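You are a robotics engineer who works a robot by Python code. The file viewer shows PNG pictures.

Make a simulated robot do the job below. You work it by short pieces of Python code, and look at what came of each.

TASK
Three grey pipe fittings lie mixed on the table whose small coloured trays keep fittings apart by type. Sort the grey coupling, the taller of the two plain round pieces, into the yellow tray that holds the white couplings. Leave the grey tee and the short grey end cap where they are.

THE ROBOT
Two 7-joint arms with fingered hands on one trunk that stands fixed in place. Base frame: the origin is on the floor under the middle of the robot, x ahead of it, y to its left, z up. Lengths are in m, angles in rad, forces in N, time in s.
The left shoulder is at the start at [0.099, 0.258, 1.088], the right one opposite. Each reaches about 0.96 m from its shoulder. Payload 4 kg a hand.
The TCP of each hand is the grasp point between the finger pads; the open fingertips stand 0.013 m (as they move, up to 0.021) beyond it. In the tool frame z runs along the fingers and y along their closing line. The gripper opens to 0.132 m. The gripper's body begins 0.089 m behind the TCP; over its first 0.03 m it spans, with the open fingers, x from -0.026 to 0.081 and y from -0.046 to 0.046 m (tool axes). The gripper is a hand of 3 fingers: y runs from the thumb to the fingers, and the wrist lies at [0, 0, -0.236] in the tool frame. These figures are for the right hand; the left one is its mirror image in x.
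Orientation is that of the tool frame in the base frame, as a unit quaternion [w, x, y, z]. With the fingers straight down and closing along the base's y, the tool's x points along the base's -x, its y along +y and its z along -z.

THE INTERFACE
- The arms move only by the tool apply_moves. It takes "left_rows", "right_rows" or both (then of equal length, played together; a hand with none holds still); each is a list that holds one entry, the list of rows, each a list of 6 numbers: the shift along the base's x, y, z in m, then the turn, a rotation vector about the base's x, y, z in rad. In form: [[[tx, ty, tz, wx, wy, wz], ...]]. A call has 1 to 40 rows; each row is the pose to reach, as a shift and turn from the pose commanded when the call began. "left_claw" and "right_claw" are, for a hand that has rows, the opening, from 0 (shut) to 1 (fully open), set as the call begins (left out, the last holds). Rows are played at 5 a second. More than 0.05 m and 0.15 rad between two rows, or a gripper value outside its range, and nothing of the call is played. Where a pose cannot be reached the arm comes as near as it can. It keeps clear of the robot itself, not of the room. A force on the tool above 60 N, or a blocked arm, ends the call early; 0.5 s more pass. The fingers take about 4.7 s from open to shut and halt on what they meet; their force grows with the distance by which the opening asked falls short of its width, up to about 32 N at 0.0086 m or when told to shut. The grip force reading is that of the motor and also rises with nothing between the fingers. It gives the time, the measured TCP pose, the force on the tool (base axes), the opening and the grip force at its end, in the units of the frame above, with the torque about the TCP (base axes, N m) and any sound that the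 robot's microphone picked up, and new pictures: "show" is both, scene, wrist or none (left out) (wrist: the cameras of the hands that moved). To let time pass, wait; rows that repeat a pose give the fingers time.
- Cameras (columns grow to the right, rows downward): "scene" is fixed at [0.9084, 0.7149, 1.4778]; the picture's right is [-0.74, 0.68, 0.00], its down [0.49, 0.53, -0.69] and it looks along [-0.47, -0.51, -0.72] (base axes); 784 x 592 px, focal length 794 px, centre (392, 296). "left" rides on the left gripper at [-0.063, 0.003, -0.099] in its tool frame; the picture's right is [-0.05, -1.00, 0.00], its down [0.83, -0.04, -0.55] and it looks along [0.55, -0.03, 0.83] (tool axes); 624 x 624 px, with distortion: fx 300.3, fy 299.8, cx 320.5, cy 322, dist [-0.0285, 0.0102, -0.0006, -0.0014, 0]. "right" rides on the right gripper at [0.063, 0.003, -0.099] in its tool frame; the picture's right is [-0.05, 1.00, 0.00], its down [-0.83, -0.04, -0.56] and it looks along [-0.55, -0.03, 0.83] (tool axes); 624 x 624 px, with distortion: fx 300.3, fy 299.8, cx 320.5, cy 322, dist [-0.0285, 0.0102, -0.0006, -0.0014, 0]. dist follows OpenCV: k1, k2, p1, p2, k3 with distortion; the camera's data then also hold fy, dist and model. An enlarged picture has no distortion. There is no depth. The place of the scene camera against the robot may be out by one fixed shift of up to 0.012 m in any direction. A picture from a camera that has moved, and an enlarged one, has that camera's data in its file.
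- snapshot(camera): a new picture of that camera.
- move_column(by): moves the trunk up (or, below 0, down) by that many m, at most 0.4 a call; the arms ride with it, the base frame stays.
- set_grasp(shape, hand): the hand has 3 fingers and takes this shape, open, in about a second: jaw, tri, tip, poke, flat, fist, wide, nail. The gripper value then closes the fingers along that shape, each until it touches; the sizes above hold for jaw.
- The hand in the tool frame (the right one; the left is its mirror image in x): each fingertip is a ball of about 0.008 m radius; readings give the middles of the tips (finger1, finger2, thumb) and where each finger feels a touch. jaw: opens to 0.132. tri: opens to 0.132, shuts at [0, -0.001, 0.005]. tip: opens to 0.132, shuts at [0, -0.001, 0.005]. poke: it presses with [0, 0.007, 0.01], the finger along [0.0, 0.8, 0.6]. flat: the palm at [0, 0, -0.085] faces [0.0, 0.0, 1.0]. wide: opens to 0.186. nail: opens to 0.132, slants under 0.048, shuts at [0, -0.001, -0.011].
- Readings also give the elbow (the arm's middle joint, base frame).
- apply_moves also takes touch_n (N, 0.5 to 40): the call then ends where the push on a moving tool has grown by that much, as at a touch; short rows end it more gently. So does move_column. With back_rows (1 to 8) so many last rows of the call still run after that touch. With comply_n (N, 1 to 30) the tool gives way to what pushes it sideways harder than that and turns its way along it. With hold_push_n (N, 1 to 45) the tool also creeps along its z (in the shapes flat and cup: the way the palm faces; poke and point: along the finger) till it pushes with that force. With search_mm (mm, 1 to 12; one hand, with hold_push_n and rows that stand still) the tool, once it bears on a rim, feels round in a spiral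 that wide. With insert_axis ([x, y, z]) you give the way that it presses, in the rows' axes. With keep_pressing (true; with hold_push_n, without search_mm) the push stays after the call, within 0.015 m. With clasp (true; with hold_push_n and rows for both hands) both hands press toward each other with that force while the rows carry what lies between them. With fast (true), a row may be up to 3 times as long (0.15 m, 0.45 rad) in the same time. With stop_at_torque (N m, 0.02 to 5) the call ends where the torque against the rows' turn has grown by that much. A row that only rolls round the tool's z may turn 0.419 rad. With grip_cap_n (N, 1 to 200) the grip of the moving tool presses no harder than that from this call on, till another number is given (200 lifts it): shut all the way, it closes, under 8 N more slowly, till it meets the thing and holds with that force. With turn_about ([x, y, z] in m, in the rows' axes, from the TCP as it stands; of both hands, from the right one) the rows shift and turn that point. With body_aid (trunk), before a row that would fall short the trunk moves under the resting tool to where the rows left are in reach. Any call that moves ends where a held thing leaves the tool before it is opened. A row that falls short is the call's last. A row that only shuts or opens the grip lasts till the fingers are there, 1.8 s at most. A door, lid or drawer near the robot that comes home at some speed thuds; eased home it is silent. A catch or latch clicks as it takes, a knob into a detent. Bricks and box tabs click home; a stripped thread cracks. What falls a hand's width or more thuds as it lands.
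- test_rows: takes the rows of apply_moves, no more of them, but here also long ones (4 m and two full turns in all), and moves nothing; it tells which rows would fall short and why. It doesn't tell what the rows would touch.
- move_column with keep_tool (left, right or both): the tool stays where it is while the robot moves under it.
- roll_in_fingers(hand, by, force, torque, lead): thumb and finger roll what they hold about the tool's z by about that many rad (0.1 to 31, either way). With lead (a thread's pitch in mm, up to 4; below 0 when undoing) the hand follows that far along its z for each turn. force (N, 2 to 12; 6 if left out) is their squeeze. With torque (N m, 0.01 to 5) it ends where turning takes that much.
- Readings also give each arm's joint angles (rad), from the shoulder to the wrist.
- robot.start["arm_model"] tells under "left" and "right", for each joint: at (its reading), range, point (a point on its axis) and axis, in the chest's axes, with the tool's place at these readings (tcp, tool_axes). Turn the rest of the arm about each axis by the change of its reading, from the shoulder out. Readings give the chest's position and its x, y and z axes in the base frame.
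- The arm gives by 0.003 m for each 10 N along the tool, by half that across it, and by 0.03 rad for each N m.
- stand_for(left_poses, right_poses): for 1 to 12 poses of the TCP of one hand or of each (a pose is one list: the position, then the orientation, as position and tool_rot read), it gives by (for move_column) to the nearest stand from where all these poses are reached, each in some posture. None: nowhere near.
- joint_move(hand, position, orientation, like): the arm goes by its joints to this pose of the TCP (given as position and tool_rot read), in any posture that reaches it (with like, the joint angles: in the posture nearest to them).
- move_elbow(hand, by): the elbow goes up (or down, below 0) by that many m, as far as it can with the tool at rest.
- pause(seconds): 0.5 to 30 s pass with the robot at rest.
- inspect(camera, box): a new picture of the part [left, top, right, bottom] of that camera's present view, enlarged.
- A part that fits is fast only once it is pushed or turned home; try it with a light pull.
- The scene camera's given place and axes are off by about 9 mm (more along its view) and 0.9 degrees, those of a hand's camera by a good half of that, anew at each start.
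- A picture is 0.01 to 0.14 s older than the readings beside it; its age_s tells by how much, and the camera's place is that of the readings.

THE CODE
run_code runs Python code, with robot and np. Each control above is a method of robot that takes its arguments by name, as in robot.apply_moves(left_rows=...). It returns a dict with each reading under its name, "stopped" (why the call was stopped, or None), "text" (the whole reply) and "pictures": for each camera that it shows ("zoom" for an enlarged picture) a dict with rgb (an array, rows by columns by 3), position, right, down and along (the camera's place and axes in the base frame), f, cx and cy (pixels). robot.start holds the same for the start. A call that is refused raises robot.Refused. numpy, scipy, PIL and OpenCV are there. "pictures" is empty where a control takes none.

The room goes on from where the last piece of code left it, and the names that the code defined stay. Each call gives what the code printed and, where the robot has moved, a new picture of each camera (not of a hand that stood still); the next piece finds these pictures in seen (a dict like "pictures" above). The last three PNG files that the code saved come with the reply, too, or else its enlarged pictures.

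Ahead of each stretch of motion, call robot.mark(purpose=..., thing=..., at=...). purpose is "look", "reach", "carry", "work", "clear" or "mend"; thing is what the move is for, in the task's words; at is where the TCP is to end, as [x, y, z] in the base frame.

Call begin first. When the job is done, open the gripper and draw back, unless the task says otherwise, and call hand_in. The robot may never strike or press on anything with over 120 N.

Request:
begin()

```text
The code runs in /workdir/runs/start0.
t: 0.0
left_position: [0.2973, 0.3888, 0.9948]
left_tool_rot: [-0.001, 0.0, 1.0, 0.0]
left_force: [0.0, 0.3, -0.3]
left_ft_torque: [-0.02, 0.0, 0.0]
left_width: 0.132
left_grip_force: 0.0
left_shape: jaw
left_fingertips: [[-0.0118, 0.0739, 0.0053], [0.0119, 0.0733, 0.0046], [0.0004, -0.0749, 0.0038]]
left_joint angles: [1.131, 2.391, -0.639, 2.396, -0.953, 1.449, -1.361]
left_elbow: [-0.0606, 0.5035, 1.2611]
right_position: [0.5526, 0.1138, 1.0812]
right_tool_rot: [-0.001, -0.001, 1.0, -0.002]
right_force: [-0.1, -0.2, 0.7]
right_ft_torque: [-0.02, 0.0, -0.01]
right_width: 0.1323
right_grip_force: 0.1
right_shape: jaw
right_fingertips: [[0.0114, 0.0744, 0.0052], [-0.0123, 0.0737, 0.0047], [0.0003, -0.0757, 0.0038]]
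right_joint angles: [2.014, -0.037, -1.141, 1.403, 1.679, -2.012, -0.07]
right_elbow: [0.4292, -0.2146, 1.1587]
trunk travel left (down, up): [-0.135, 0.327]
chest position: [0.065, 0.0026, 1.098]
chest axes: [[0.9621, -0.0002, -0.2726], [-0.0004, 1.0, -0.002], [0.2726, 0.0021, 0.9621]]
at 0 s; pictures: scene, right, left
```

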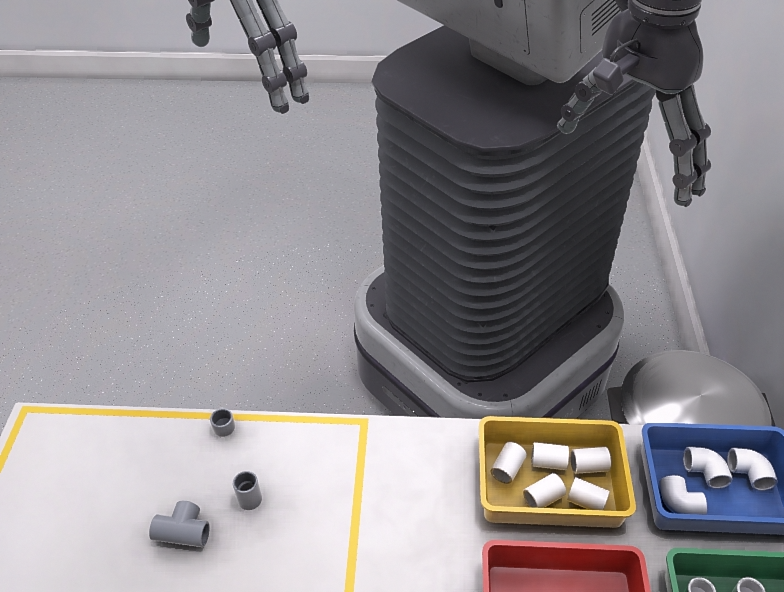

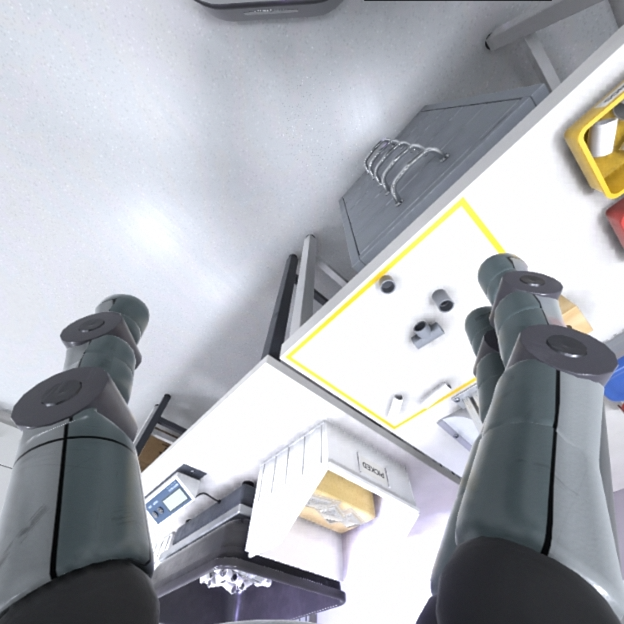

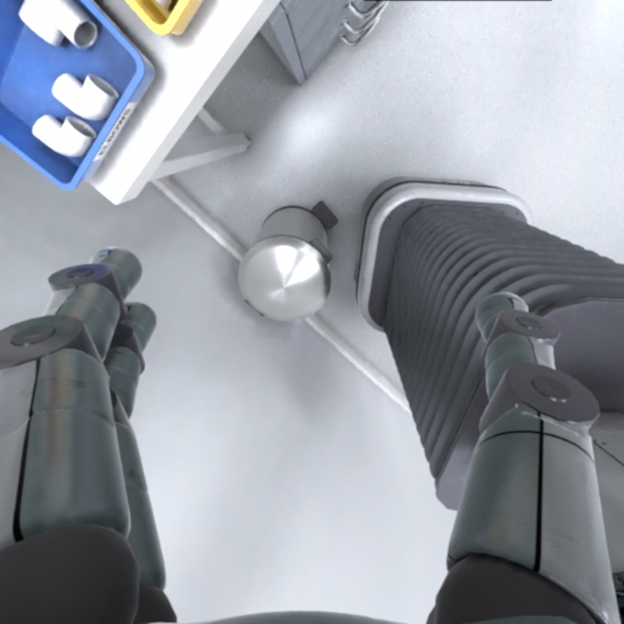

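```python
from PIL import Image
import cv2
print(robot.start.keys())
for k,p in robot.start['pictures'].items():
    print(k,{a:b for a,b in p.items() if a!='rgb'})
print(robot.start['arm_model'])
z1=robot.inspect(camera='scene',box=[130,390,300,560])
z2=robot.inspect(camera='right',box=[360,255,470,365])
z3=robot.inspect(camera='scene',box=[460,390,660,550])
for z in (z1,z2,z3):
    print({a:b for a,b in z['pictures']['zoom'].items() if a!='rgb'}, z['pictures']['zoom']['rgb'].shape)
```

```text
dict_keys(['stopped', 'text', 't', 'left_position', 'left_tool_rot', 'left_force', 'left_ft_torque', 'left_width', 'left_grip_force', 'left_shape', 'left_fingertips', 'left_joint angles', 'left_elbow', 'right_position', 'right_tool_rot', 'right_force', 'right_ft_torque', 'right_width', 'right_grip_force', 'right_shape', 'right_fingertips', 'right_joint angles', 'right_elbow', 'trunk travel left (down, up)', 'chest position', 'chest axes', 'pictures', 'arm_model'])
scene {'position': array([0.9084, 0.7149, 1.4778]), 'right': array([-0.7368,  0.6761,  0.    ]), 'down': array([ 0.4899,  0.5339, -0.6892]), 'along': array([-0.466 , -0.5078, -0.7246]), 'f': 794.4, 'cx': 392.0, 'cy': 296.0, 'age_s': 0.038}
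right {'position': array([0.4915, 0.1172, 1.1812]), 'right': array([ 5.120e-02,  9.987e-01, -6.000e-04]), 'down': array([ 0.8313, -0.0422,  0.5543]), 'along': array([ 0.5535, -0.0289, -0.8323]), 'f': 300.3, 'cx': 320.5, 'cy': 322.0, 'fy': 299.8, 'dist': array([-0.0285,  0.0102, -0.0006, -0.0014,  0.    ]), 'model': 'radial', 'age_s': 0.022}
left {'position': array([0.3594, 0.3939, 1.0938]), 'right': array([ 0.0512, -0.9987,  0.0027]), 'down': array([-0.8305, -0.0411,  0.5556]), 'along': array([-0.5547, -0.0307, -0.8314]), 'f': 300.3, 'cx': 320.5, 'cy': 322.0, 'fy': 299.8, 'dist': array([-0.0285,  0.0102, -0.0006, -0.0014,  0.    ]), 'model': 'radial', 'age_s': 0.046}
{'left': {'at': [1.1315, 2.39197, -0.63809, 2.39686, -0.95295, 1.44915, -1.36188], 'range': [[-1.15192, 2.96706], [-0.40143, 2.56563], [-2.56563, 2.56563], [0.03491, 2.51327], [-2.86234, 2.86234], [-2.00713, 2.00713], [-3.00197, 3.00197]], 'point': [[0.0356, 0.1824, 0.0004], [0.0355, 0.256, 0.0006], [-0.0321, 0.3253, 0.0322], [-0.1677, 0.5008, 0.1235], [-0.0503, 0.5009, 0.1609], [0.1817, 0.3852, 0.1951], [0.1968, 0.3854, 0.1422]], 'axis': [[0.0006, -1.0, -0.002], [0.4218, -0.0015, 0.9067], [0.664, -0.6804, -0.3101], [0.2447, 0.5896, -0.7698], [-0.9671, 0.2053, -0.1502], [0.1984, 0.9783, 0.0598], [-0.2754, -0.0029, 0.9613]], 'slides': [False, False, False, False, False, False, False], 'tcp': [0.2468, 0.3859, -0.0322], 'tool_axes': [[-0.9613, -0.0003, -0.2754], [-0.0011, 1.0, 0.0027], [0.2754, 0.0029, -0.9613]]}, 'right': {'at': [2.01481, -0.03683, -1.14075, 1.40255, 1.67936, -2.01184, -0.07069], 'range': [[-1.15192, 2.96706], [-0.40143, 2.56563], [-2.56563, 2.56563], [0.03491, 2.51327], [-2.86234, 2.86234], [-2.00713, 2.00713], [-3.00197, 3.00197]], 'point': [[0.0358, -0.1869, -0.0003], [0.0358, -0.2604, -0.0004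], [0.1276, -0.2567, 0.0437], [0.3351, -0.2194, 0.158], [0.3573, -0.1157, 0.2208], [0.4053, 0.1078, 0.3477], [0.4204, 0.108, 0.2948]], 'axis': [[0.0006, -1.0, -0.002], [0.4331, 0.002, -0.9014], [0.9007, 0.0364, 0.4328], [-0.3796, -0.4184, 0.8251], [-0.0573, 0.9008, 0.4304], [0.9591, -0.07, 0.2743], [0.2752, 0.0029, -0.9614]], 'slides': [False, False, False, False, False, False, False], 'tcp': [0.4703, 0.1085, 0.1205], 'tool_axes': [[-0.9614, -0.0005, -0.2752], [-0.0013, 1.0, 0.0026], [0.2752, 0.0029, -0.9614]]}}
{'position': array([0.9084, 0.7149, 1.4778]), 'right': array([-0.7368,  0.6761,  0.    ]), 'down': array([ 0.4899,  0.5339, -0.6892]), 'along': array([-0.466 , -0.5078, -0.7246]), 'f': 2766.3, 'cx': 1008.4, 'cy': -327.3, 'age_s': 0.038} (592, 784, 3)
{'position': array([0.4915, 0.1172, 1.1812]), 'right': array([ 5.120e-02,  9.987e-01, -6.000e-04]), 'down': array([ 0.8313, -0.0422,  0.5543]), 'along': array([ 0.5535, -0.0289, -0.8323]), 'f': 1681.5, 'cx': -221.5, 'cy': 379.5, 'age_s': 0.022} (624, 624, 3)
{'position': array([0.9084, 0.7149, 1.4778]), 'right': array([-0.7368,  0.6761,  0.    ]), 'down': array([ 0.4899,  0.5339, -0.6892]), 'along': array([-0.466 , -0.5078, -0.7246]), 'f': 2939.2, 'cx': -229.6, 'cy': -347.8, 'age_s': 0.038} (592, 784, 3)
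at 0 s; pictures: 002_zoom.png, 003_zoom.png, 004_zoom.png
```

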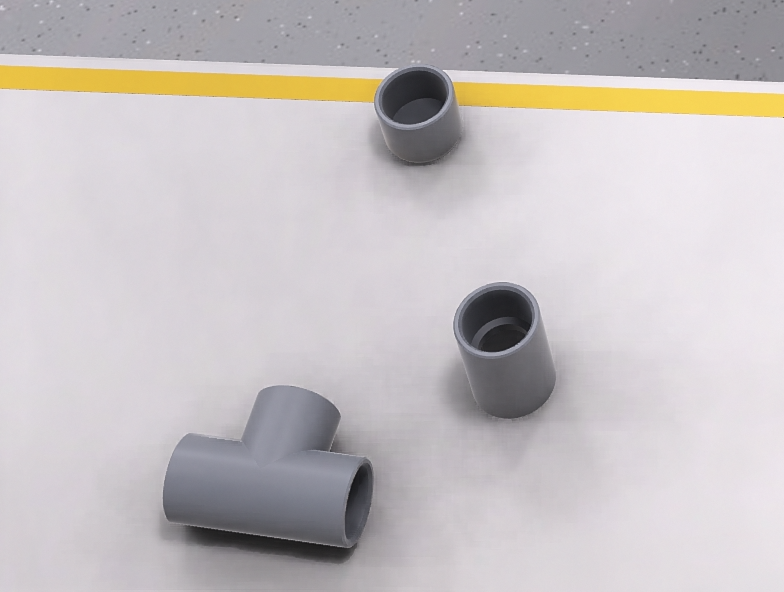

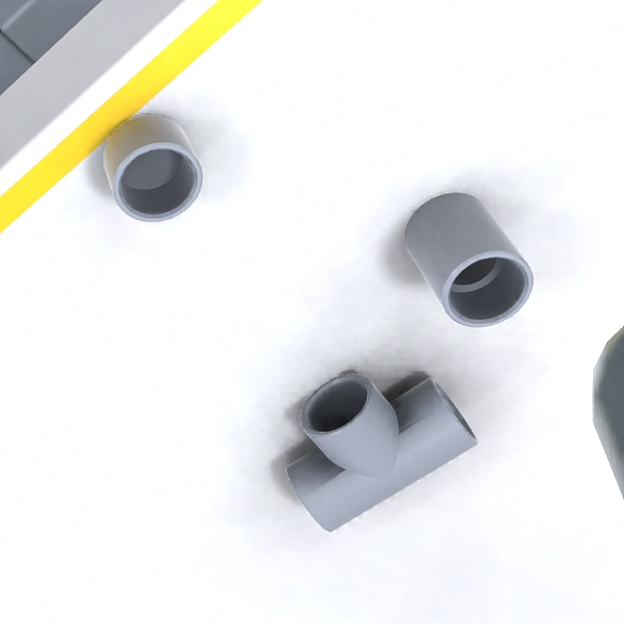

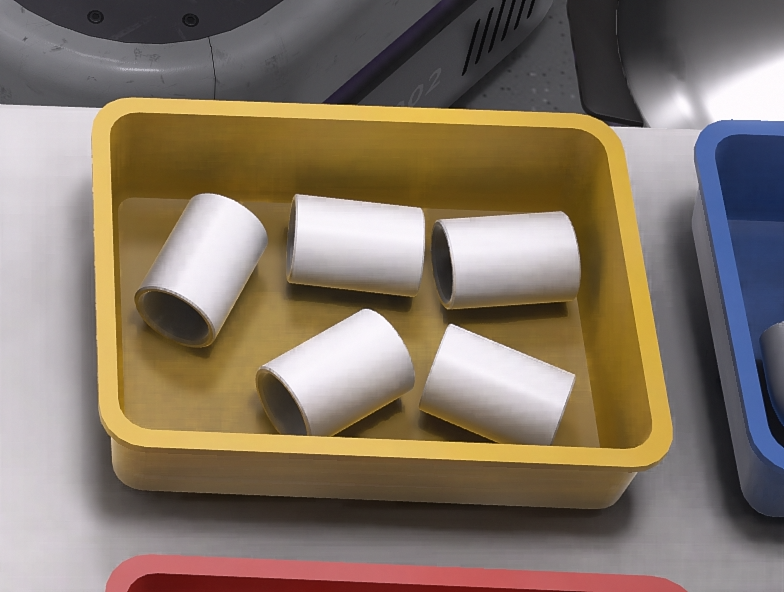

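```python
def ray(p,u,v):
    fy=p.get('fy',p['f'])
    if p.get('dist') is not None:
        K=np.array([[p['f'],0,p['cx']],[0,fy,p['cy']],[0,0,1]])
        x,y=cv2.undistortPoints(np.array([[[u,v]]],float),K,np.array(p['dist'],float))[0,0]
    else:
        x,y=(u-p['cx'])/p['f'],(v-p['cy'])/fy
    d=x*np.array(p['right'])+y*np.array(p['down'])+np.array(p['along'])
    return np.array(p['position']),d/np.linalg.norm(d)
def tri(*rs):
    A=np.zeros((3,3));b=np.zeros(3)
    for o,d in rs:
        M=np.eye(3)-np.outer(d,d);A+=M;b+=M@o
    X=np.linalg.solve(A,b)
    return X,[float(np.linalg.norm(np.cross(X-o,d))) for o,d in rs]
def onz(p,u,v,z):
    o,d=ray(p,u,v);return o+d*(z-o[2])/d[2]
def proj(p,X):
    X=np.atleast_2d(X)-p['position']
    c=np.stack([X@p['right'],X@p['down'],X@p['along']],1)
    K=np.array([[p['f'],0,p['cx']],[0,p.get('fy',p['f']),p['cy']],[0,0,1]])
    return cv2.projectPoints(c,np.zeros(3),np.zeros(3),K,np.array(p.get('dist',np.zeros(5)),float))[0][:,0]
np.set_printoptions(precision=4,suppress=True)
Z1,Z2,Z3=[z['pictures']['zoom'] for z in (z1,z2,z3)]
S0,R0,L0=[robot.start['pictures'][k] for k in ('scene','right','left')]
print('coupling top',tri(ray(Z1,496.5,320),ray(Z2,488,288)))
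print('cap top',tri(ray(Z1,415,98),ray(Z2,158,182)))
print('tape corner1',tri(ray(S0,364,422),ray(R0,463,201)))
print('tape corner2',tri(ray(S0,24,410),ray(R0,287,356)))
z4=robot.inspect(camera='right',box=[504,80,624,200])
z5=robot.inspect(camera='left',box=[100,0,230,130])
z6=robot.inspect(camera='right',box=[360,280,624,544])
Z4,Z5,Z6=[z['pictures']['zoom'] for z in (z4,z5,z6)]
```

```text
coupling top (array([0.7398, 0.3069, 0.7714]), [0.003970994875254812, 0.003970994875254825])
cap top (array([0.7092, 0.2153, 0.7559]), [0.004451151815658675, 0.004451151815658643])
tape corner1 (array([0.5892, 0.3158, 0.7364]), [0.0034221251529499078, 0.0034221251529498197])
tape corner2 (array([0.8614, 0.0361, 0.7326]), [0.004584214710897341, 0.004584214710897361])
at 0 s; pictures: 005_zoom.png, 006_zoom.png, 007_zoom.png
```

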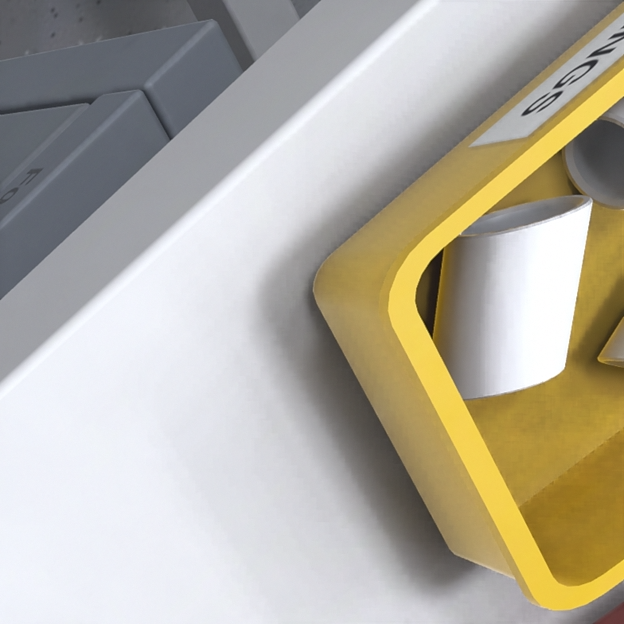

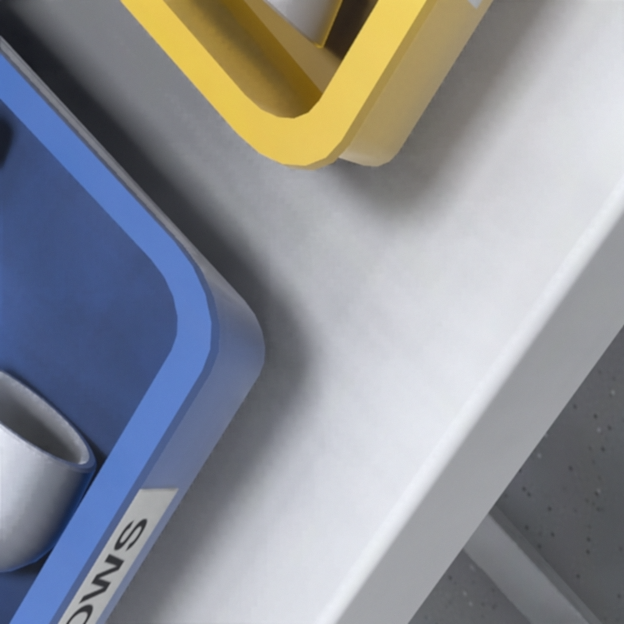

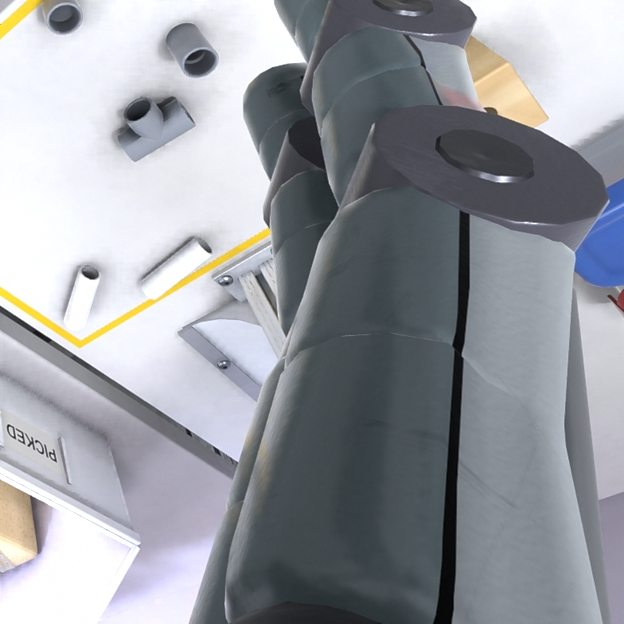

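```python
print('rim corner A',tri(ray(Z3,108,109),ray(Z4,401,299)))
print('rim corner B',tri(ray(Z3,114,435),ray(Z4,563,598)))
print('rim corner C',tri(ray(Z3,608,127),ray(Z5,300,142)))
zr=0.772
for n,uv in dict(A=(108,109),B=(114,435),C=(608,127),D=(656,453)).items(): print(n,onz(Z3,*uv,zr))
a=onz(Z1,454,322,0.7714);b=onz(Z1,539.5,318,0.7714);print('dia',np.linalg.norm(a-b))
a=onz(Z1,374,100,0.756);b=onz(Z1,456,97,0.756);print('dia cap',np.linalg.norm(a-b))
for z in (0.725,0.73,0.735): print(z,onz(Z1,513,381,z),onz(Z2,446,230,z))
print(onz(Z1,496.5,320,0.7714),onz(Z2,488,288,0.7714))
print('tee',[onz(Z1,*uv,0.746) for uv in [(176,477),(358,502),(300,405)]])
for uv in [(202,268),(356,245),(507,260),(336,378),(497,392)]: print('white',onz(Z3,*uv,0.749))
print('free',onz(Z3,190,410,0.736))
# top view
def topview(p,z,c,ang,half=0.11,res=0.00025):
    n=int(2*half/res);g=(np.arange(n)-n/2)*res
    ex=np.array([np.cos(ang),np.sin(ang)]);ey=np.array([np.sin(ang),-np.cos(ang)])
    U,V=np.meshgrid(g,g)
    P=np.stack([c[0]+U*ex[0]+V*ey[0],c[1]+U*ex[1]+V*ey[1],np.full_like(U,z)],-1).reshape(-1,3)
    uv=proj(p,P).reshape(n,n,2).astype(np.float32)
    return cv2.remap(np.ascontiguousarray(p['rgb']),uv[...,0],uv[...,1],cv2.INTER_LINEAR)
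from scipy.spatial.transform import Rotation as Ro
def q2R(q): return Ro.from_quat([q[1],q[2],q[3],q[0]])
def R2q(R): x,y,z,w=R.as_quat(); return [w,x,y,z]
Rd=q2R([0,0,1,0])
for hand in ('left','right'):
    p0=np.array(robot.start[hand+'_position'])
    for yaw in (-90,-45,0,45,90):
        w=[0,0,np.radians(yaw)]
        rows=[list(np.array(P)-p0)+w for P in ([0.74,0.307,0.87],[0.74,0.307,0.755],[0.74,0.307,0.85],[0.56,0.49,0.85],[0.56,0.49,0.76])]
        r=robot.test_rows(**{hand+'_rows':[rows]})
        print(hand,yaw,r['text'])
```

```text
rim corner A (array([0.5143, 0.4216, 0.7788]), [0.004618595005451055, 0.004618595005451349])
rim corner B (array([0.5842, 0.4921, 0.7747]), [0.0022964336982849625, 0.0022964336982848744])
rim corner C (array([0.4122, 0.5207, 0.7788]), [0.0038638966522366583, 0.003863896652236729])
A [0.5057 0.4203 0.772 ]
B [0.5807 0.4922 0.772 ]
C [0.4045 0.5216 0.772 ]
D [0.4794 0.5922 0.772 ]
dia 0.02451458826914337
dia cap 0.02561426024304228
0.725 [0.7341 0.3037 0.725 ] [0.7501 0.3093 0.725 ]
0.73 [0.7353 0.3064 0.73  ] [0.7473 0.3072 0.73  ]
0.735 [0.7364 0.3092 0.735 ] [0.7445 0.3051 0.735 ]
[0.7369 0.3098 0.7714] [0.7432 0.3047 0.7714]
tee [array([0.8278, 0.275 , 0.746 ]), array([0.7937, 0.3167, 0.746 ]), array([0.7893, 0.2796, 0.746 ])]
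white [0.5129 0.4661 0.749 ]
white [0.4746 0.4909 0.749 ]
white [0.4467 0.5233 0.749 ]
white [0.5119 0.5147 0.749 ]
white [0.4825 0.5475 0.749 ]
free [0.5427 0.4899 0.736 ]
left -90 every row is in reach
left fingertips at the last pose, as now bent (base frame): [[0.633, 0.478, 0.757], [0.633, 0.502, 0.757], [0.484, 0.49, 0.758]]
left -45 every row is in reach
left fingertips at the last pose, as now bent (base frame): [[0.619, 0.534, 0.757], [0.602, 0.551, 0.757], [0.506, 0.437, 0.758]]
left 0 every row is in reach
left fingertips at the last pose, as now bent (base frame): [[0.571, 0.564, 0.757], [0.547, 0.564, 0.757], [0.559, 0.415, 0.758]]
left 45 left hand would fall short: row 2 (row 2: joint 1, 2 at its end (1 is at the shoulder); short by 0.009 m and 0.0 rad; another posture of the arm reaches the last pose; with body_aid the robot looks for a place from which the rows are in reach)
left fingertips at the last pose, as now bent (base frame): [[0.515, 0.551, 0.757], [0.498, 0.534, 0.757], [0.612, 0.437, 0.758]]
left 90 left hand would fall short: row 2 (row 2: joint 1, 2 at its end (1 is at the shoulder); short by 0.01 m and 0.0 rad; another posture of the arm reaches the last pose; with body_aid the robot looks for a place from which the rows are in reach)
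left fingertips at the last pose, as now bent (base frame): [[0.485, 0.502, 0.757], [0.485, 0.478, 0.757], [0.634, 0.49, 0.758]]
right -90 right hand would fall short: row 1, 2, 3, 4, 5 (row 1: the arm would meet the robot's body; short by 0.204 m and 0.925 rad; no clear posture reaches the last pose from here; with body_aid the robot looks for a place from which the rows are in reach)
right fingertips at the last pose, as now bent (base frame): [[0.634, 0.5, 0.757], [0.634, 0.476, 0.757], [0.485, 0.488, 0.758]]
right -45 right hand would fall short: row 1, 2, 3, 4, 5 (row 1: the arm would meet the robot's body; short by 0.203 m and 0.471 rad; no clear posture reaches the last pose from here; with body_aid the robot looks for a place from which the rows are in reach)
right fingertips at the last pose, as now bent (base frame): [[0.604, 0.549, 0.757], [0.621, 0.532, 0.757], [0.507, 0.435, 0.758]]
right 0 right hand would fall short: row 1, 2, 3, 4, 5 (row 1: the arm would meet the robot's body; short by 0.203 m and 0.0 rad; no clear posture reaches the last pose from here; with body_aid the robot looks for a place from which the rows are in reach)
right fingertips at the last pose, as now bent (base frame): [[0.548, 0.562, 0.757], [0.572, 0.562, 0.757], [0.56, 0.413, 0.758]]
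right 45 right hand would fall short: row 1, 2, 3, 4, 5 (row 1: the arm would meet the robot's body; short by 0.203 m and 0.471 rad; no clear posture reaches the last pose from here; with body_aid the robot looks for a place from which the rows are in reach)
right fingertips at the last pose, as now bent (base frame): [[0.499, 0.532, 0.757], [0.516, 0.549, 0.757], [0.613, 0.435, 0.758]]
right 90 right hand would fall short: row 1, 2, 3, 4, 5 (row 1: the arm would meet the robot's body; short by 0.203 m and 0.925 rad; no clear posture reaches the last pose from here; with body_aid the robot looks for a place from which the rows are in reach)
right fingertips at the last pose, as now bent (base frame): [[0.486, 0.476, 0.757], [0.486, 0.5, 0.757], [0.635, 0.488, 0.758]]
at 0 s; pictures: scene
```

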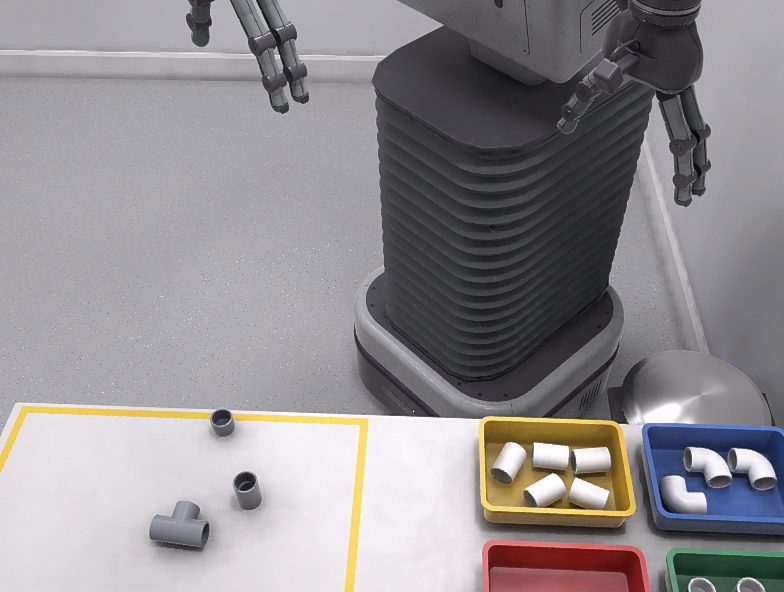

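```python
c=(0.49,0.505);ang=np.radians(135)
ims=[]
for z in (0.736,0.749,0.777):
    im=topview(Z3,z,c,ang,half=0.1,res=0.0003).copy()
    n=im.shape[0]
    for k in range(-10,11):
        q=int(n/2+k*0.01/0.0003)
        col=(255,0,0) if k==0 else (0,120,255)
        ov=im.copy();cv2.line(ov,(q,0),(q,n),col,1);cv2.line(ov,(0,q),(n,q),col,1);im=cv2.addWeighted(ov,0.4,im,0.6,0)
    Image.fromarray(im).save(f'top_{z}.png')
```

```text
at 0 s; pictures: top_0.736.png, top_0.749.png, top_0.777.png
```

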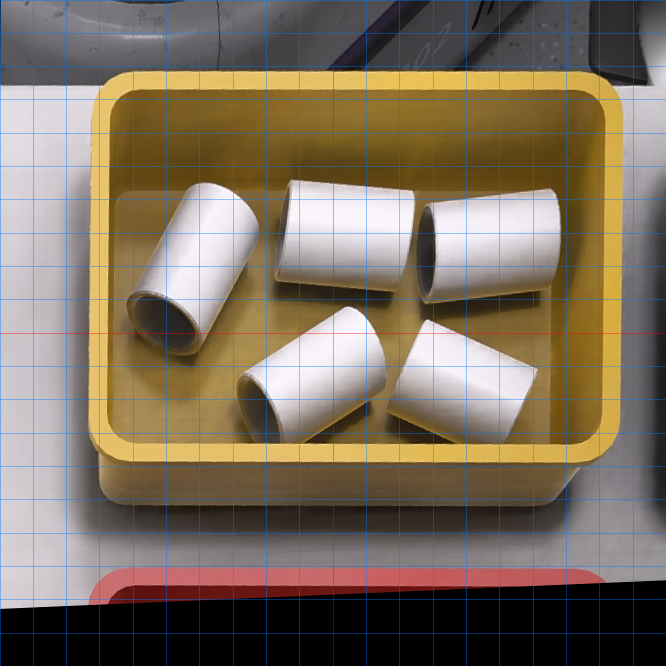

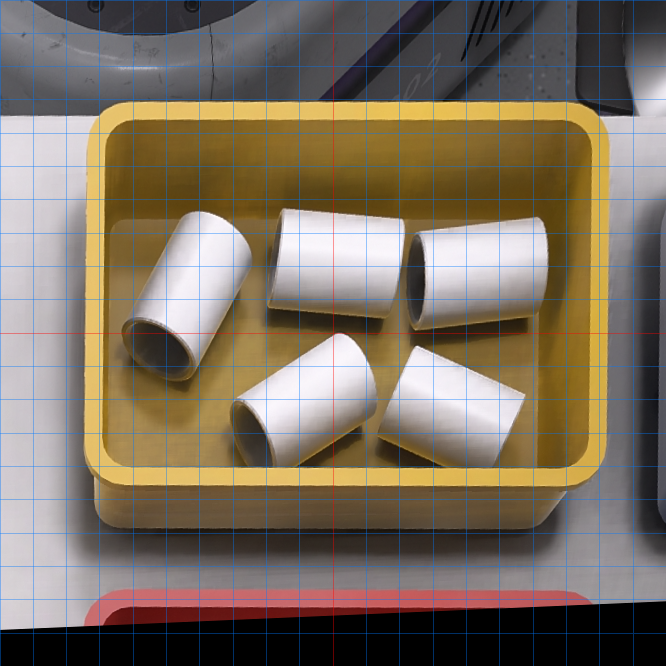

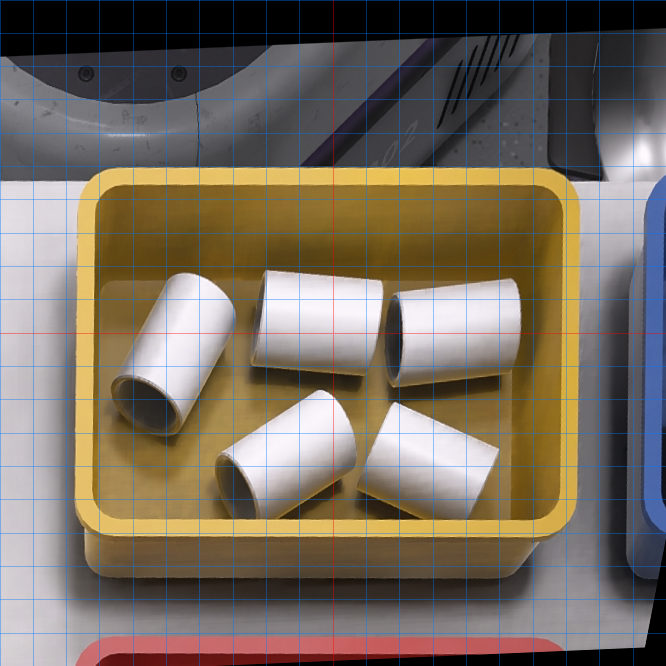

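```python
print('wall',onz(S0,640,170,0),onz(S0,697,350,0),onz(L0,160,190,0),onz(L0,400,410,0))
AM=robot.start['arm_model']['left']
CP=np.array(robot.start['chest position']);CA=np.array(robot.start['chest axes'])
def fk(q):
    R=np.eye(3);t=np.zeros(3);pts=[]
    for i in range(7):
        a=np.array(AM['axis'][i]);p=np.array(AM['point'][i]);pts.append(R@p+t)
        Ri=Ro.from_rotvec(a/np.linalg.norm(a)*(q[i]-AM['at'][i])).as_matrix()
        t=R@(p-Ri@p)+t;R=R@Ri
    P=R@np.array(AM['tcp'])+t;T=R@np.array(AM['tool_axes']).T
    return CP+CA.T@P,CA.T@T,[CP+CA.T@x for x in pts]
q0=np.array(robot.start['left_joint angles'])
print(fk(q0))
from scipy.optimize import least_squares
lo,hi=np.array(AM['range']).T
def Ryaw(d): return Ro.from_euler('z',d,degrees=True)*Rd
def ik(P,R,qs):
    def f(q):
        p,T,_=fk(q)
        return np.r_[(p-P)*10,(Ro.from_matrix(T)*R.inv()).as_rotvec()*3,(q-qs)*0.03]
    s=least_squares(f,np.clip(qs,lo+1e-3,hi-1e-3),bounds=(lo,hi));return s.x,np.linalg.norm(s.fun[:3])/10
p0=np.array(robot.start['left_position']);q=q0
for s in np.linspace(0,1,11):
    q,e=ik(p0+(np.array([0.74,0.307,0.85])-p0)*s,Ryaw(0),q);print(round(s,1),q,round(e,4),fk(q)[2][3])
q,e=ik(np.array([0.74,0.307,0.765]),Ryaw(0),q);print(q,e,fk(q)[2][3])
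for yaw in (0,15,30):
  for x in (0.74,0.75):
    rows=[list(np.array(P[:3])-p0)+[0,0,np.radians(P[3])] for P in ([x,0.307,0.85,yaw],[x,0.307,0.765,yaw],[x,0.307,0.83,yaw],[0.55,0.49,0.85,90],[0.55,0.49,0.77,90])]
    print(yaw,x,robot.test_rows(left_rows=[rows])['text'])
```

```text
wall [-0.9499 -0.2012  0.    ] [-0.4624  0.3089 -0.    ] [0.1432 0.9265 0.    ] [-0.9306 -0.1129  0.    ]
(array([0.2937, 0.3885, 0.9988]), array([[-0.9999, -0.002 ,  0.0025],
       [-0.002 ,  1.    , -0.0003],
       [-0.0025, -0.0002, -0.9999]]), [array([0.0993, 0.185 , 1.0883]), array([0.0992, 0.2586, 1.0884]), array([0.0428, 0.328 , 1.1371]), array([-0.0626,  0.5039,  1.2614]), array([0.0605, 0.5041, 1.2653]), array([0.2931, 0.3885, 1.2352]), array([0.2932, 0.3886, 1.1802])])
0.0 [ 1.1126  2.3788 -0.637   2.3918 -0.9628  1.4387 -1.3551] 0.0 [-0.0572  0.5067  1.2624]
0.1 [ 0.8922  2.2676 -0.4934  2.3151 -0.9992  1.3746 -1.2647] 0.0 [0.0018 0.5286 1.2726]
0.2 [ 0.6326  2.2104 -0.312   2.223  -1.018   1.3125 -1.2104] 0.0 [0.0585 0.5369 1.2814]
0.3 [ 0.3652  2.2257 -0.134   2.12   -1.0003  1.2365 -1.1978] 0.0 [0.1114 0.5305 1.2939]
0.4 [ 0.1327  2.2808  0.0067  2.0066 -0.9581  1.1659 -1.2109] 0.0 [0.1612 0.5161 1.3033]
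0.5 [-0.0624  2.3481  0.1137  1.8819 -0.9055  1.1145 -1.2376] 0.0 [0.2079 0.4982 1.3055]
0.6 [-0.2311  2.4183  0.1975  1.7449 -0.8484  1.0843 -1.2733] 0.0 [0.2511 0.4788 1.3   ]
0.7 [-0.3831  2.4897  0.265   1.5937 -0.789   1.0742 -1.316 ] 0.0 [0.2909 0.4582 1.2878]
0.8 [-0.5261  2.5631  0.3201  1.4244 -0.7277  1.0831 -1.3651] 0.0 [0.3277 0.4361 1.2691]
0.9 [-0.7252  2.5656  0.5172  1.2087 -0.816   1.1754 -1.3586] 0.0 [0.3605 0.4306 1.2244]
1.0 [-1.005   2.5656  0.9126  0.9354 -1.0685  1.3415 -1.3533] 0.0001 [0.3904 0.4228 1.1562]
[-1.1519  2.5656  0.9445  0.9162 -1.1188  1.2237 -1.3497] 0.0025665330169365543 [0.3974 0.4223 1.1136]
0 0.74 every row is in reach
left fingertips at the last pose, as now bent (base frame): [[0.475, 0.502, 0.767], [0.475, 0.478, 0.767], [0.624, 0.49, 0.768]]
0 0.75 every row is in reach
left fingertips at the last pose, as now bent (base frame): [[0.475, 0.502, 0.767], [0.475, 0.478, 0.767], [0.624, 0.49, 0.768]]
15 0.74 every row is in reach
left fingertips at the last pose, as now bent (base frame): [[0.475, 0.502, 0.767], [0.475, 0.478, 0.767], [0.624, 0.49, 0.768]]
15 0.75 left hand would fall short: row 2 (row 2: joint 1, 2 at its end (1 is at the shoulder); short by 0.032 m and 0.0 rad; another posture of the arm reaches the last pose; with body_aid the robot looks for a place from which the rows are in reach)
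left fingertips at the last pose, as now bent (base frame): [[0.475, 0.502, 0.767], [0.475, 0.478, 0.767], [0.624, 0.49, 0.768]]
30 0.74 every row is in reach
left fingertips at the last pose, as now bent (base frame): [[0.475, 0.502, 0.767], [0.475, 0.478, 0.767], [0.624, 0.49, 0.768]]
30 0.75 left hand would fall short: row 2 (row 2: joint 1, 2 at its end (1 is at the shoulder); short by 0.032 m and 0.0 rad; another posture of the arm reaches the last pose; with body_aid the robot looks for a place from which the rows are in reach)
left fingertips at the last pose, as now bent (base frame): [[0.475, 0.502, 0.767], [0.475, 0.478, 0.767], [0.624, 0.49, 0.768]]
at 0 s; pictures: scene
```

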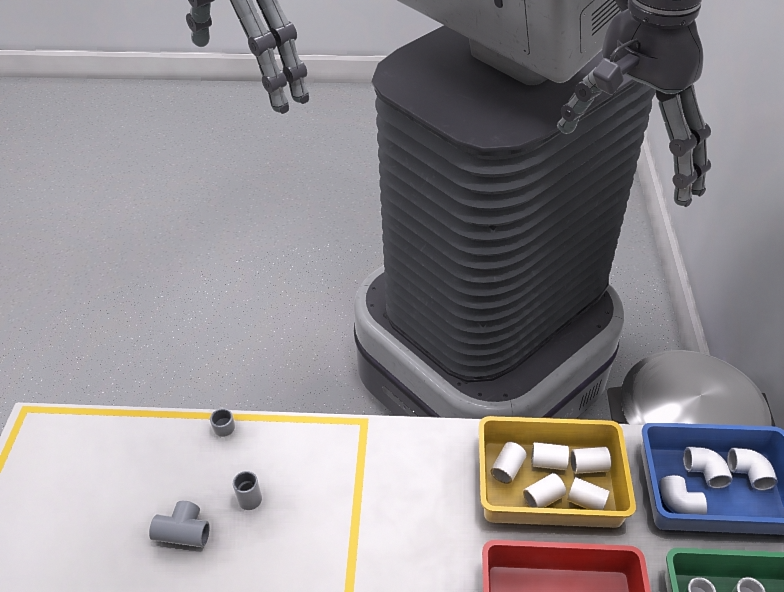

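```python
Pw=np.array([0.70,0.32,0.88])
for seed in ([2.0,0.7,-2.0,1.1,-1.07,1.34,-1.35],[1.6,0.7,-1.5,1.1,-1.5,1.6,-1.35],[1.3,0.6,-1.1,1.1,-1.8,1.8,-1.35]):
    qe,e=ik(Pw,Ryaw(0),np.array(seed));print('goal',qe,e)
    for s in np.linspace(0,1,6):
        p,T,pts=fk(q0+(qe-q0)*s);print('  ',p,T[:,2],pts[3])
for yaw in (-30,-15,0):
  for P3 in ([0.74,0.307,0.75],[0.75,0.297,0.755],[0.76,0.307,0.755],[0.75,0.317,0.755]):
    rows=[list(np.array(P)-p0)+[0,0,np.radians(yaw)] for P in ([P3[0],P3[1],0.85],P3)]
    print(yaw,P3,robot.test_rows(left_rows=[rows])['text'].split('\n')[0][:140])
```

```text
goal [ 2.1679  0.7416 -2.0728  1.1398 -1.2357  1.4261 -1.2577] 8.62478327127293e-06
   [0.2937 0.3885 0.9988] [ 0.0025 -0.0003 -0.9999] [-0.0626  0.5039  1.2614]
   [0.3754 0.4106 0.9845] [ 0.1124 -0.2818 -0.9528] [-0.0123  0.57    1.1716]
   [0.4617 0.4027 0.9429] [ 0.0973 -0.4453 -0.89  ] [0.0783 0.5985 1.1063]
   [0.5457 0.3646 0.8955] [ 0.012  -0.4599 -0.8879] [0.1872 0.5881 1.0827]
   [0.622  0.3269 0.8646] [-0.0507 -0.3069 -0.9504] [0.2882 0.542  1.1039]
   [0.7  0.32 0.88] [-0.     -0.0001 -1.    ] [0.3589 0.4677 1.1599]
goal [ 1.8263  0.7844 -1.4624  1.1299 -1.6229  1.6531 -1.2286] 6.3070717368168355e-06
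   [0.2937 0.3885 0.9988] [ 0.0025 -0.0003 -0.9999] [-0.0626  0.5039  1.2614]
   [0.3761 0.4287 0.9942] [ 0.1159 -0.1508 -0.9817] [-0.0088  0.5676  1.1841]
   [0.4628 0.444  0.9632] [ 0.1367 -0.2486 -0.9589] [0.0754 0.5974 1.1191]
   [0.5509 0.4242 0.922 ] [ 0.0915 -0.2689 -0.9588] [0.1766 0.5906 1.0788]
   [0.6317 0.3769 0.8891] [ 0.0267 -0.1882 -0.9817] [0.2777 0.5486 1.0689]
   [0.7  0.32 0.88] [-0.     -0.0001 -1.    ] [0.3616 0.4764 1.0874]
goal [ 1.578   0.729  -1.0108  1.1407 -1.9183  1.8238 -1.2599] 4.480056162724518e-06
   [0.2937 0.3885 0.9988] [ 0.0025 -0.0003 -0.9999] [-0.0626  0.5039  1.2614]
   [0.3795 0.4362 1.0013] [ 0.1201 -0.0617 -0.9908] [-0.0015  0.5682  1.19  ]
   [0.4693 0.4607 0.9805] [ 0.1657 -0.1109 -0.9799] [0.0841 0.5976 1.1231]
   [0.5596 0.4496 0.9448] [ 0.1458 -0.1303 -0.9807] [0.1832 0.5887 1.0711]
   [0.6402 0.3999 0.9073] [ 0.0799 -0.0996 -0.9918] [0.2817 0.5428 1.0408]
   [0.7  0.32 0.88] [-0.     -0.0001 -1.    ] [0.3651 0.465  1.0336]
-30 [0.74, 0.307, 0.75] every row is in reach
-30 [0.75, 0.297, 0.755] every row is in reach
-30 [0.76, 0.307, 0.755] every row is in reach
-30 [0.75, 0.317, 0.755] every row is in reach
-15 [0.74, 0.307, 0.75] every row is in reach
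-15 [0.75, 0.297, 0.755] every row is in reach
-15 [0.76, 0.307, 0.755] every row is in reach
-15 [0.75, 0.317, 0.755] every row is in reach
0 [0.74, 0.307, 0.75] every row is in reach
0 [0.75, 0.297, 0.755] every row is in reach
0 [0.76, 0.307, 0.755] every row is in reach
0 [0.75, 0.317, 0.755] every row is in reach
at 0 s; pictures: scene
```

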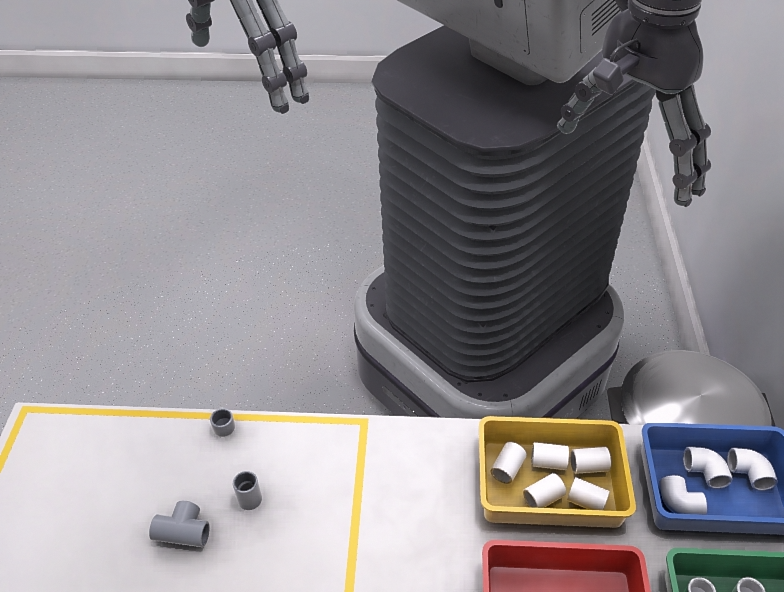

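```python
cmdP=p0.copy()
def ease(n):
    s=np.arange(1,n+1)/n
    return 0.5-0.5*np.cos(np.pi*s)
goal=np.array([0.740,0.307,0.825])
ctrl=np.array([0.68,0.318,0.94])
pts=[(1-s)**2*cmdP+2*s*(1-s)*ctrl+s*s*goal for s in ease(22)]
rows=[list(p-cmdP)+[0,0,0] for p in pts]
print(np.linalg.norm(np.diff(np.array(rows),axis=0),axis=1).max())
t=robot.test_rows(left_rows=[rows]);print(t['text'])
if t['text'].startswith('every row'):
    robot.mark(purpose='reach',thing='grey coupling',at=goal.tolist())
    r=robot.apply_moves(left_rows=[rows],left_claw=0.42,show='both');print(r['text'])
    cmdP=goal.copy();r1=r
```

```text
0.03902704792337126
every row is in reach
left fingertips at the last pose, as now bent (base frame): [[0.751, 0.381, 0.822], [0.727, 0.381, 0.822], [0.739, 0.232, 0.823]]
t: 5.5
left_position: [0.7372, 0.308, 0.8269]
left_tool_rot: [-0.001, 0.0, 1.0, 0.0]
left_force: [-0.6, 0.2, 0.0]
left_ft_torque: [-0.02, 0.02, -0.01]
left_width: 0.0551
left_grip_force: 0.1
left_shape: jaw
left_fingertips: [[-0.0117, 0.0352, 0.0057], [0.0125, 0.035, 0.0048], [-0.0005, -0.0371, 0.0044]]
left_joint angles: [-1.019, 2.543, 0.918, 0.979, -1.091, 1.307, -1.33]
left_elbow: [0.3882, 0.4299, 1.1494]
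right_position: [0.5526, 0.1133, 1.0812]
right_tool_rot: [-0.001, -0.001, 1.0, -0.002]
right_force: [-1.0, 0.5, -0.5]
right_ft_torque: [0.04, -0.03, -0.01]
right_width: 0.1323
right_grip_force: 0.0
right_shape: jaw
right_fingertips: [[0.0114, 0.0744, 0.0052], [-0.0123, 0.0737, 0.0047], [0.0003, -0.0757, 0.0038]]
right_joint angles: [2.016, -0.037, -1.14, 1.408, 1.682, -2.014, -0.065]
right_elbow: [0.4308, -0.2126, 1.1582]
left joints allow a turn about the tool's z of: [1.571, -4.363]
trunk travel left (down, up): [-0.135, 0.327]
chest position: [0.0665, 0.0018, 1.0964]
chest axes: [[0.9615, -0.0005, -0.2747], [0.0, 1.0, -0.0016], [0.2747, 0.0016, 0.9615]]
at 5 s; pictures: scene, left
```

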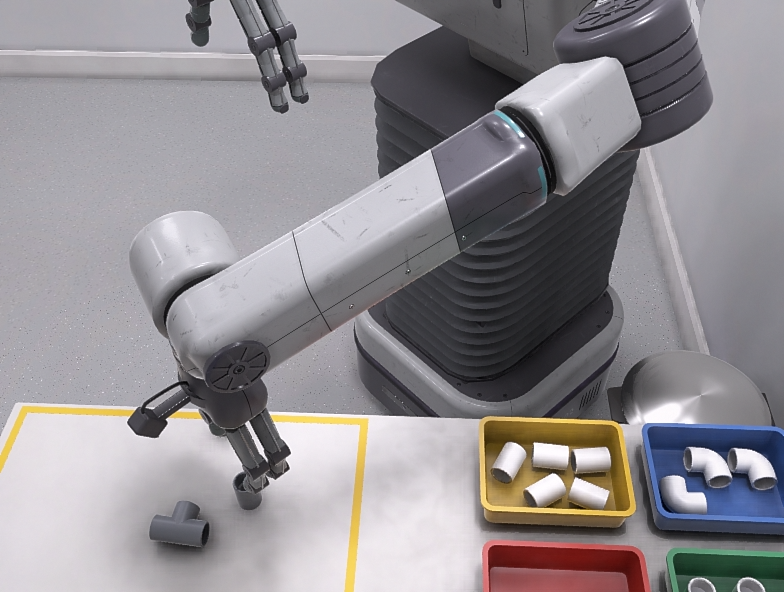

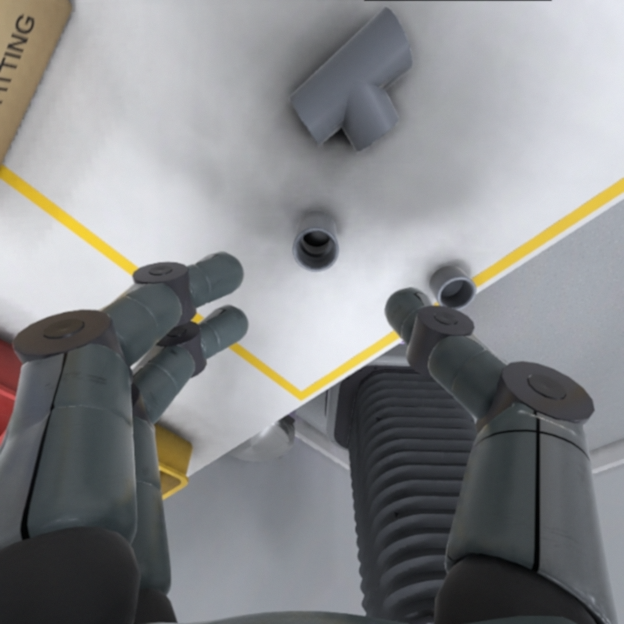

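```python
L1=seen['left'];S1=seen['scene']
Z7=robot.inspect(camera='left',box=[262,190,372,300])['pictures']['zoom']
Z8=robot.inspect(camera='left',box=[375,235,495,355])['pictures']['zoom']
Z9=robot.inspect(camera='scene',box=[180,400,330,520])['pictures']['zoom']
print({a:b for a,b in Z7.items() if a!='rgb'})
```

```text
{'position': array([0.8008, 0.3103, 0.925 ]), 'right': array([ 0.0528, -0.9986,  0.0003]), 'down': array([-0.8293, -0.0436,  0.5571]), 'along': array([-0.5563, -0.0297, -0.8305]), 'f': 1689.2, 'cx': 331.2, 'cy': 747.8, 'age_s': 0.044}
at 5 s; pictures: 042_zoom.png, 043_zoom.png, 044_zoom.png
```

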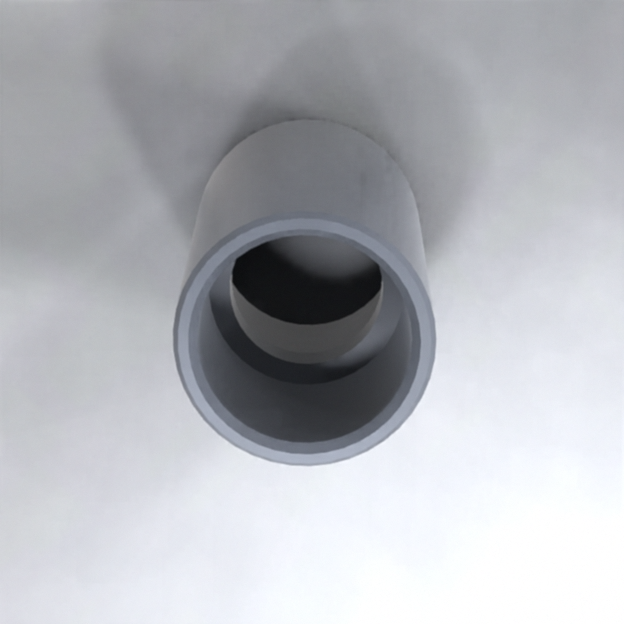

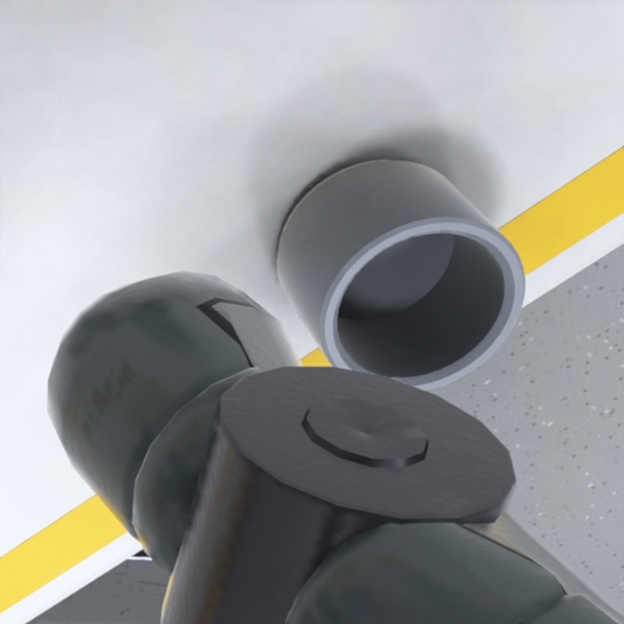

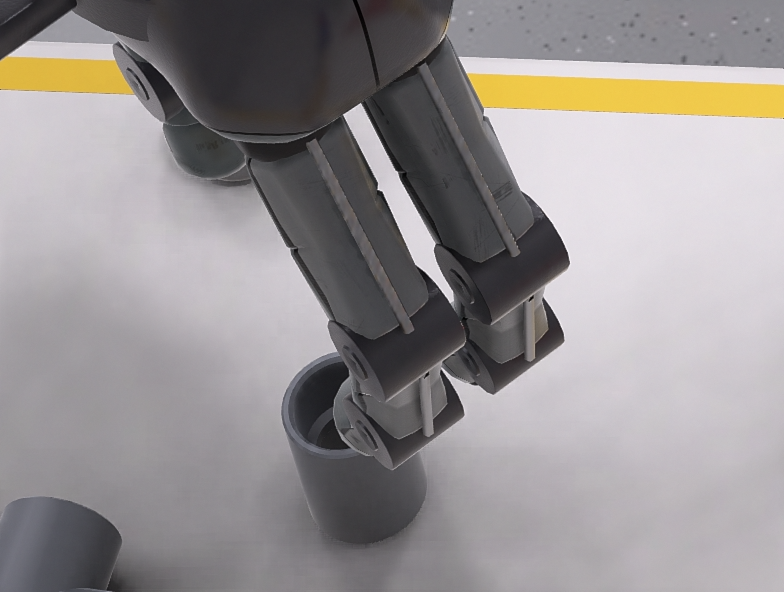

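```python
print('coupling',tri(ray(Z7,305,340),ray(Z2,488,288)),tri(ray(Z7,305,340),ray(Z1,496.5,320)),tri(ray(Z7,305,340),ray(Z1,496.5,320),ray(Z2,488,288)))
print('cap',tri(ray(Z8,422,304),ray(Z2,158,182)),tri(ray(Z8,422,304),ray(Z1,415,98)))
print('tape',tri(ray(L1,302,395),ray(R0,463,201)),tri(ray(L1,302,395),ray(S0,364,422)))
for z in (0.765,0.77,0.775): print(z,onz(Z7,305,340,z),np.linalg.norm(onz(Z7,173,338,z)-onz(Z7,436,340,z)))
def tipsW(r,h='left'): return np.array(r[h+'_position'])+q2R(r[h+'_tool_rot']).apply(np.array(r[h+'_fingertips']))
ZA=robot.inspect(camera='left',box=[130,130,490,490])['pictures']['zoom']
def drawtips(p,r,sc=2):
    im=cv2.resize(np.ascontiguousarray(p['rgb']),None,fx=sc,fy=sc,interpolation=cv2.INTER_CUBIC)
    for X in tipsW(r):
        d=X-p['position'];D=np.linalg.norm(d);d/=D
        a=np.cross(d,[0,1,0]);a/=np.linalg.norm(a);b=np.cross(d,a)
        th=np.linspace(0,2*np.pi,40)
        uv=proj(p,X+0.008*(np.outer(np.cos(th),a)+np.outer(np.sin(th),b)))*sc
        cv2.polylines(im,[uv.round().astype(np.int32)],True,(255,0,0),1)
    return im
Image.fromarray(drawtips(ZA,r1)).save('tips1.png')
Image.fromarray(drawtips(L0,robot.start)).save('tips0.png')
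Image.fromarray(drawtips(Z9,r1,1)).save('tipsS.png')
```

```text
coupling (array([0.744 , 0.3079, 0.7689]), [0.0020622721793902453, 0.002062272179390232]) (array([0.7393, 0.309 , 0.7678]), [0.0032231696857072016, 0.003223169685707167]) (array([0.7413, 0.3081, 0.77  ]), [0.0026438744084046834, 0.004729743521633433, 0.003866219325047714])
cap (array([0.7135, 0.2148, 0.7526]), [0.0018124720970037998, 0.0018124720970038217]) (array([0.6997, 0.2023, 0.7296]), [0.0014470435471426984, 0.0014470435471426756])
tape (array([0.5923, 0.3154, 0.7345]), [0.0007572686022175373, 0.0007572686022175554]) (array([0.5845, 0.3153, 0.7295]), [0.0015855411849175576, 0.0015855411849177597])
0.765 [0.7416 0.3097 0.765 ] 0.025804731318426498
0.77 [0.7435 0.3097 0.77  ] 0.02499833346472568
0.775 [0.7453 0.3097 0.775 ] 0.02419193561102485
at 5 s; pictures: tips1.png, tips0.png, tipsS.png
```

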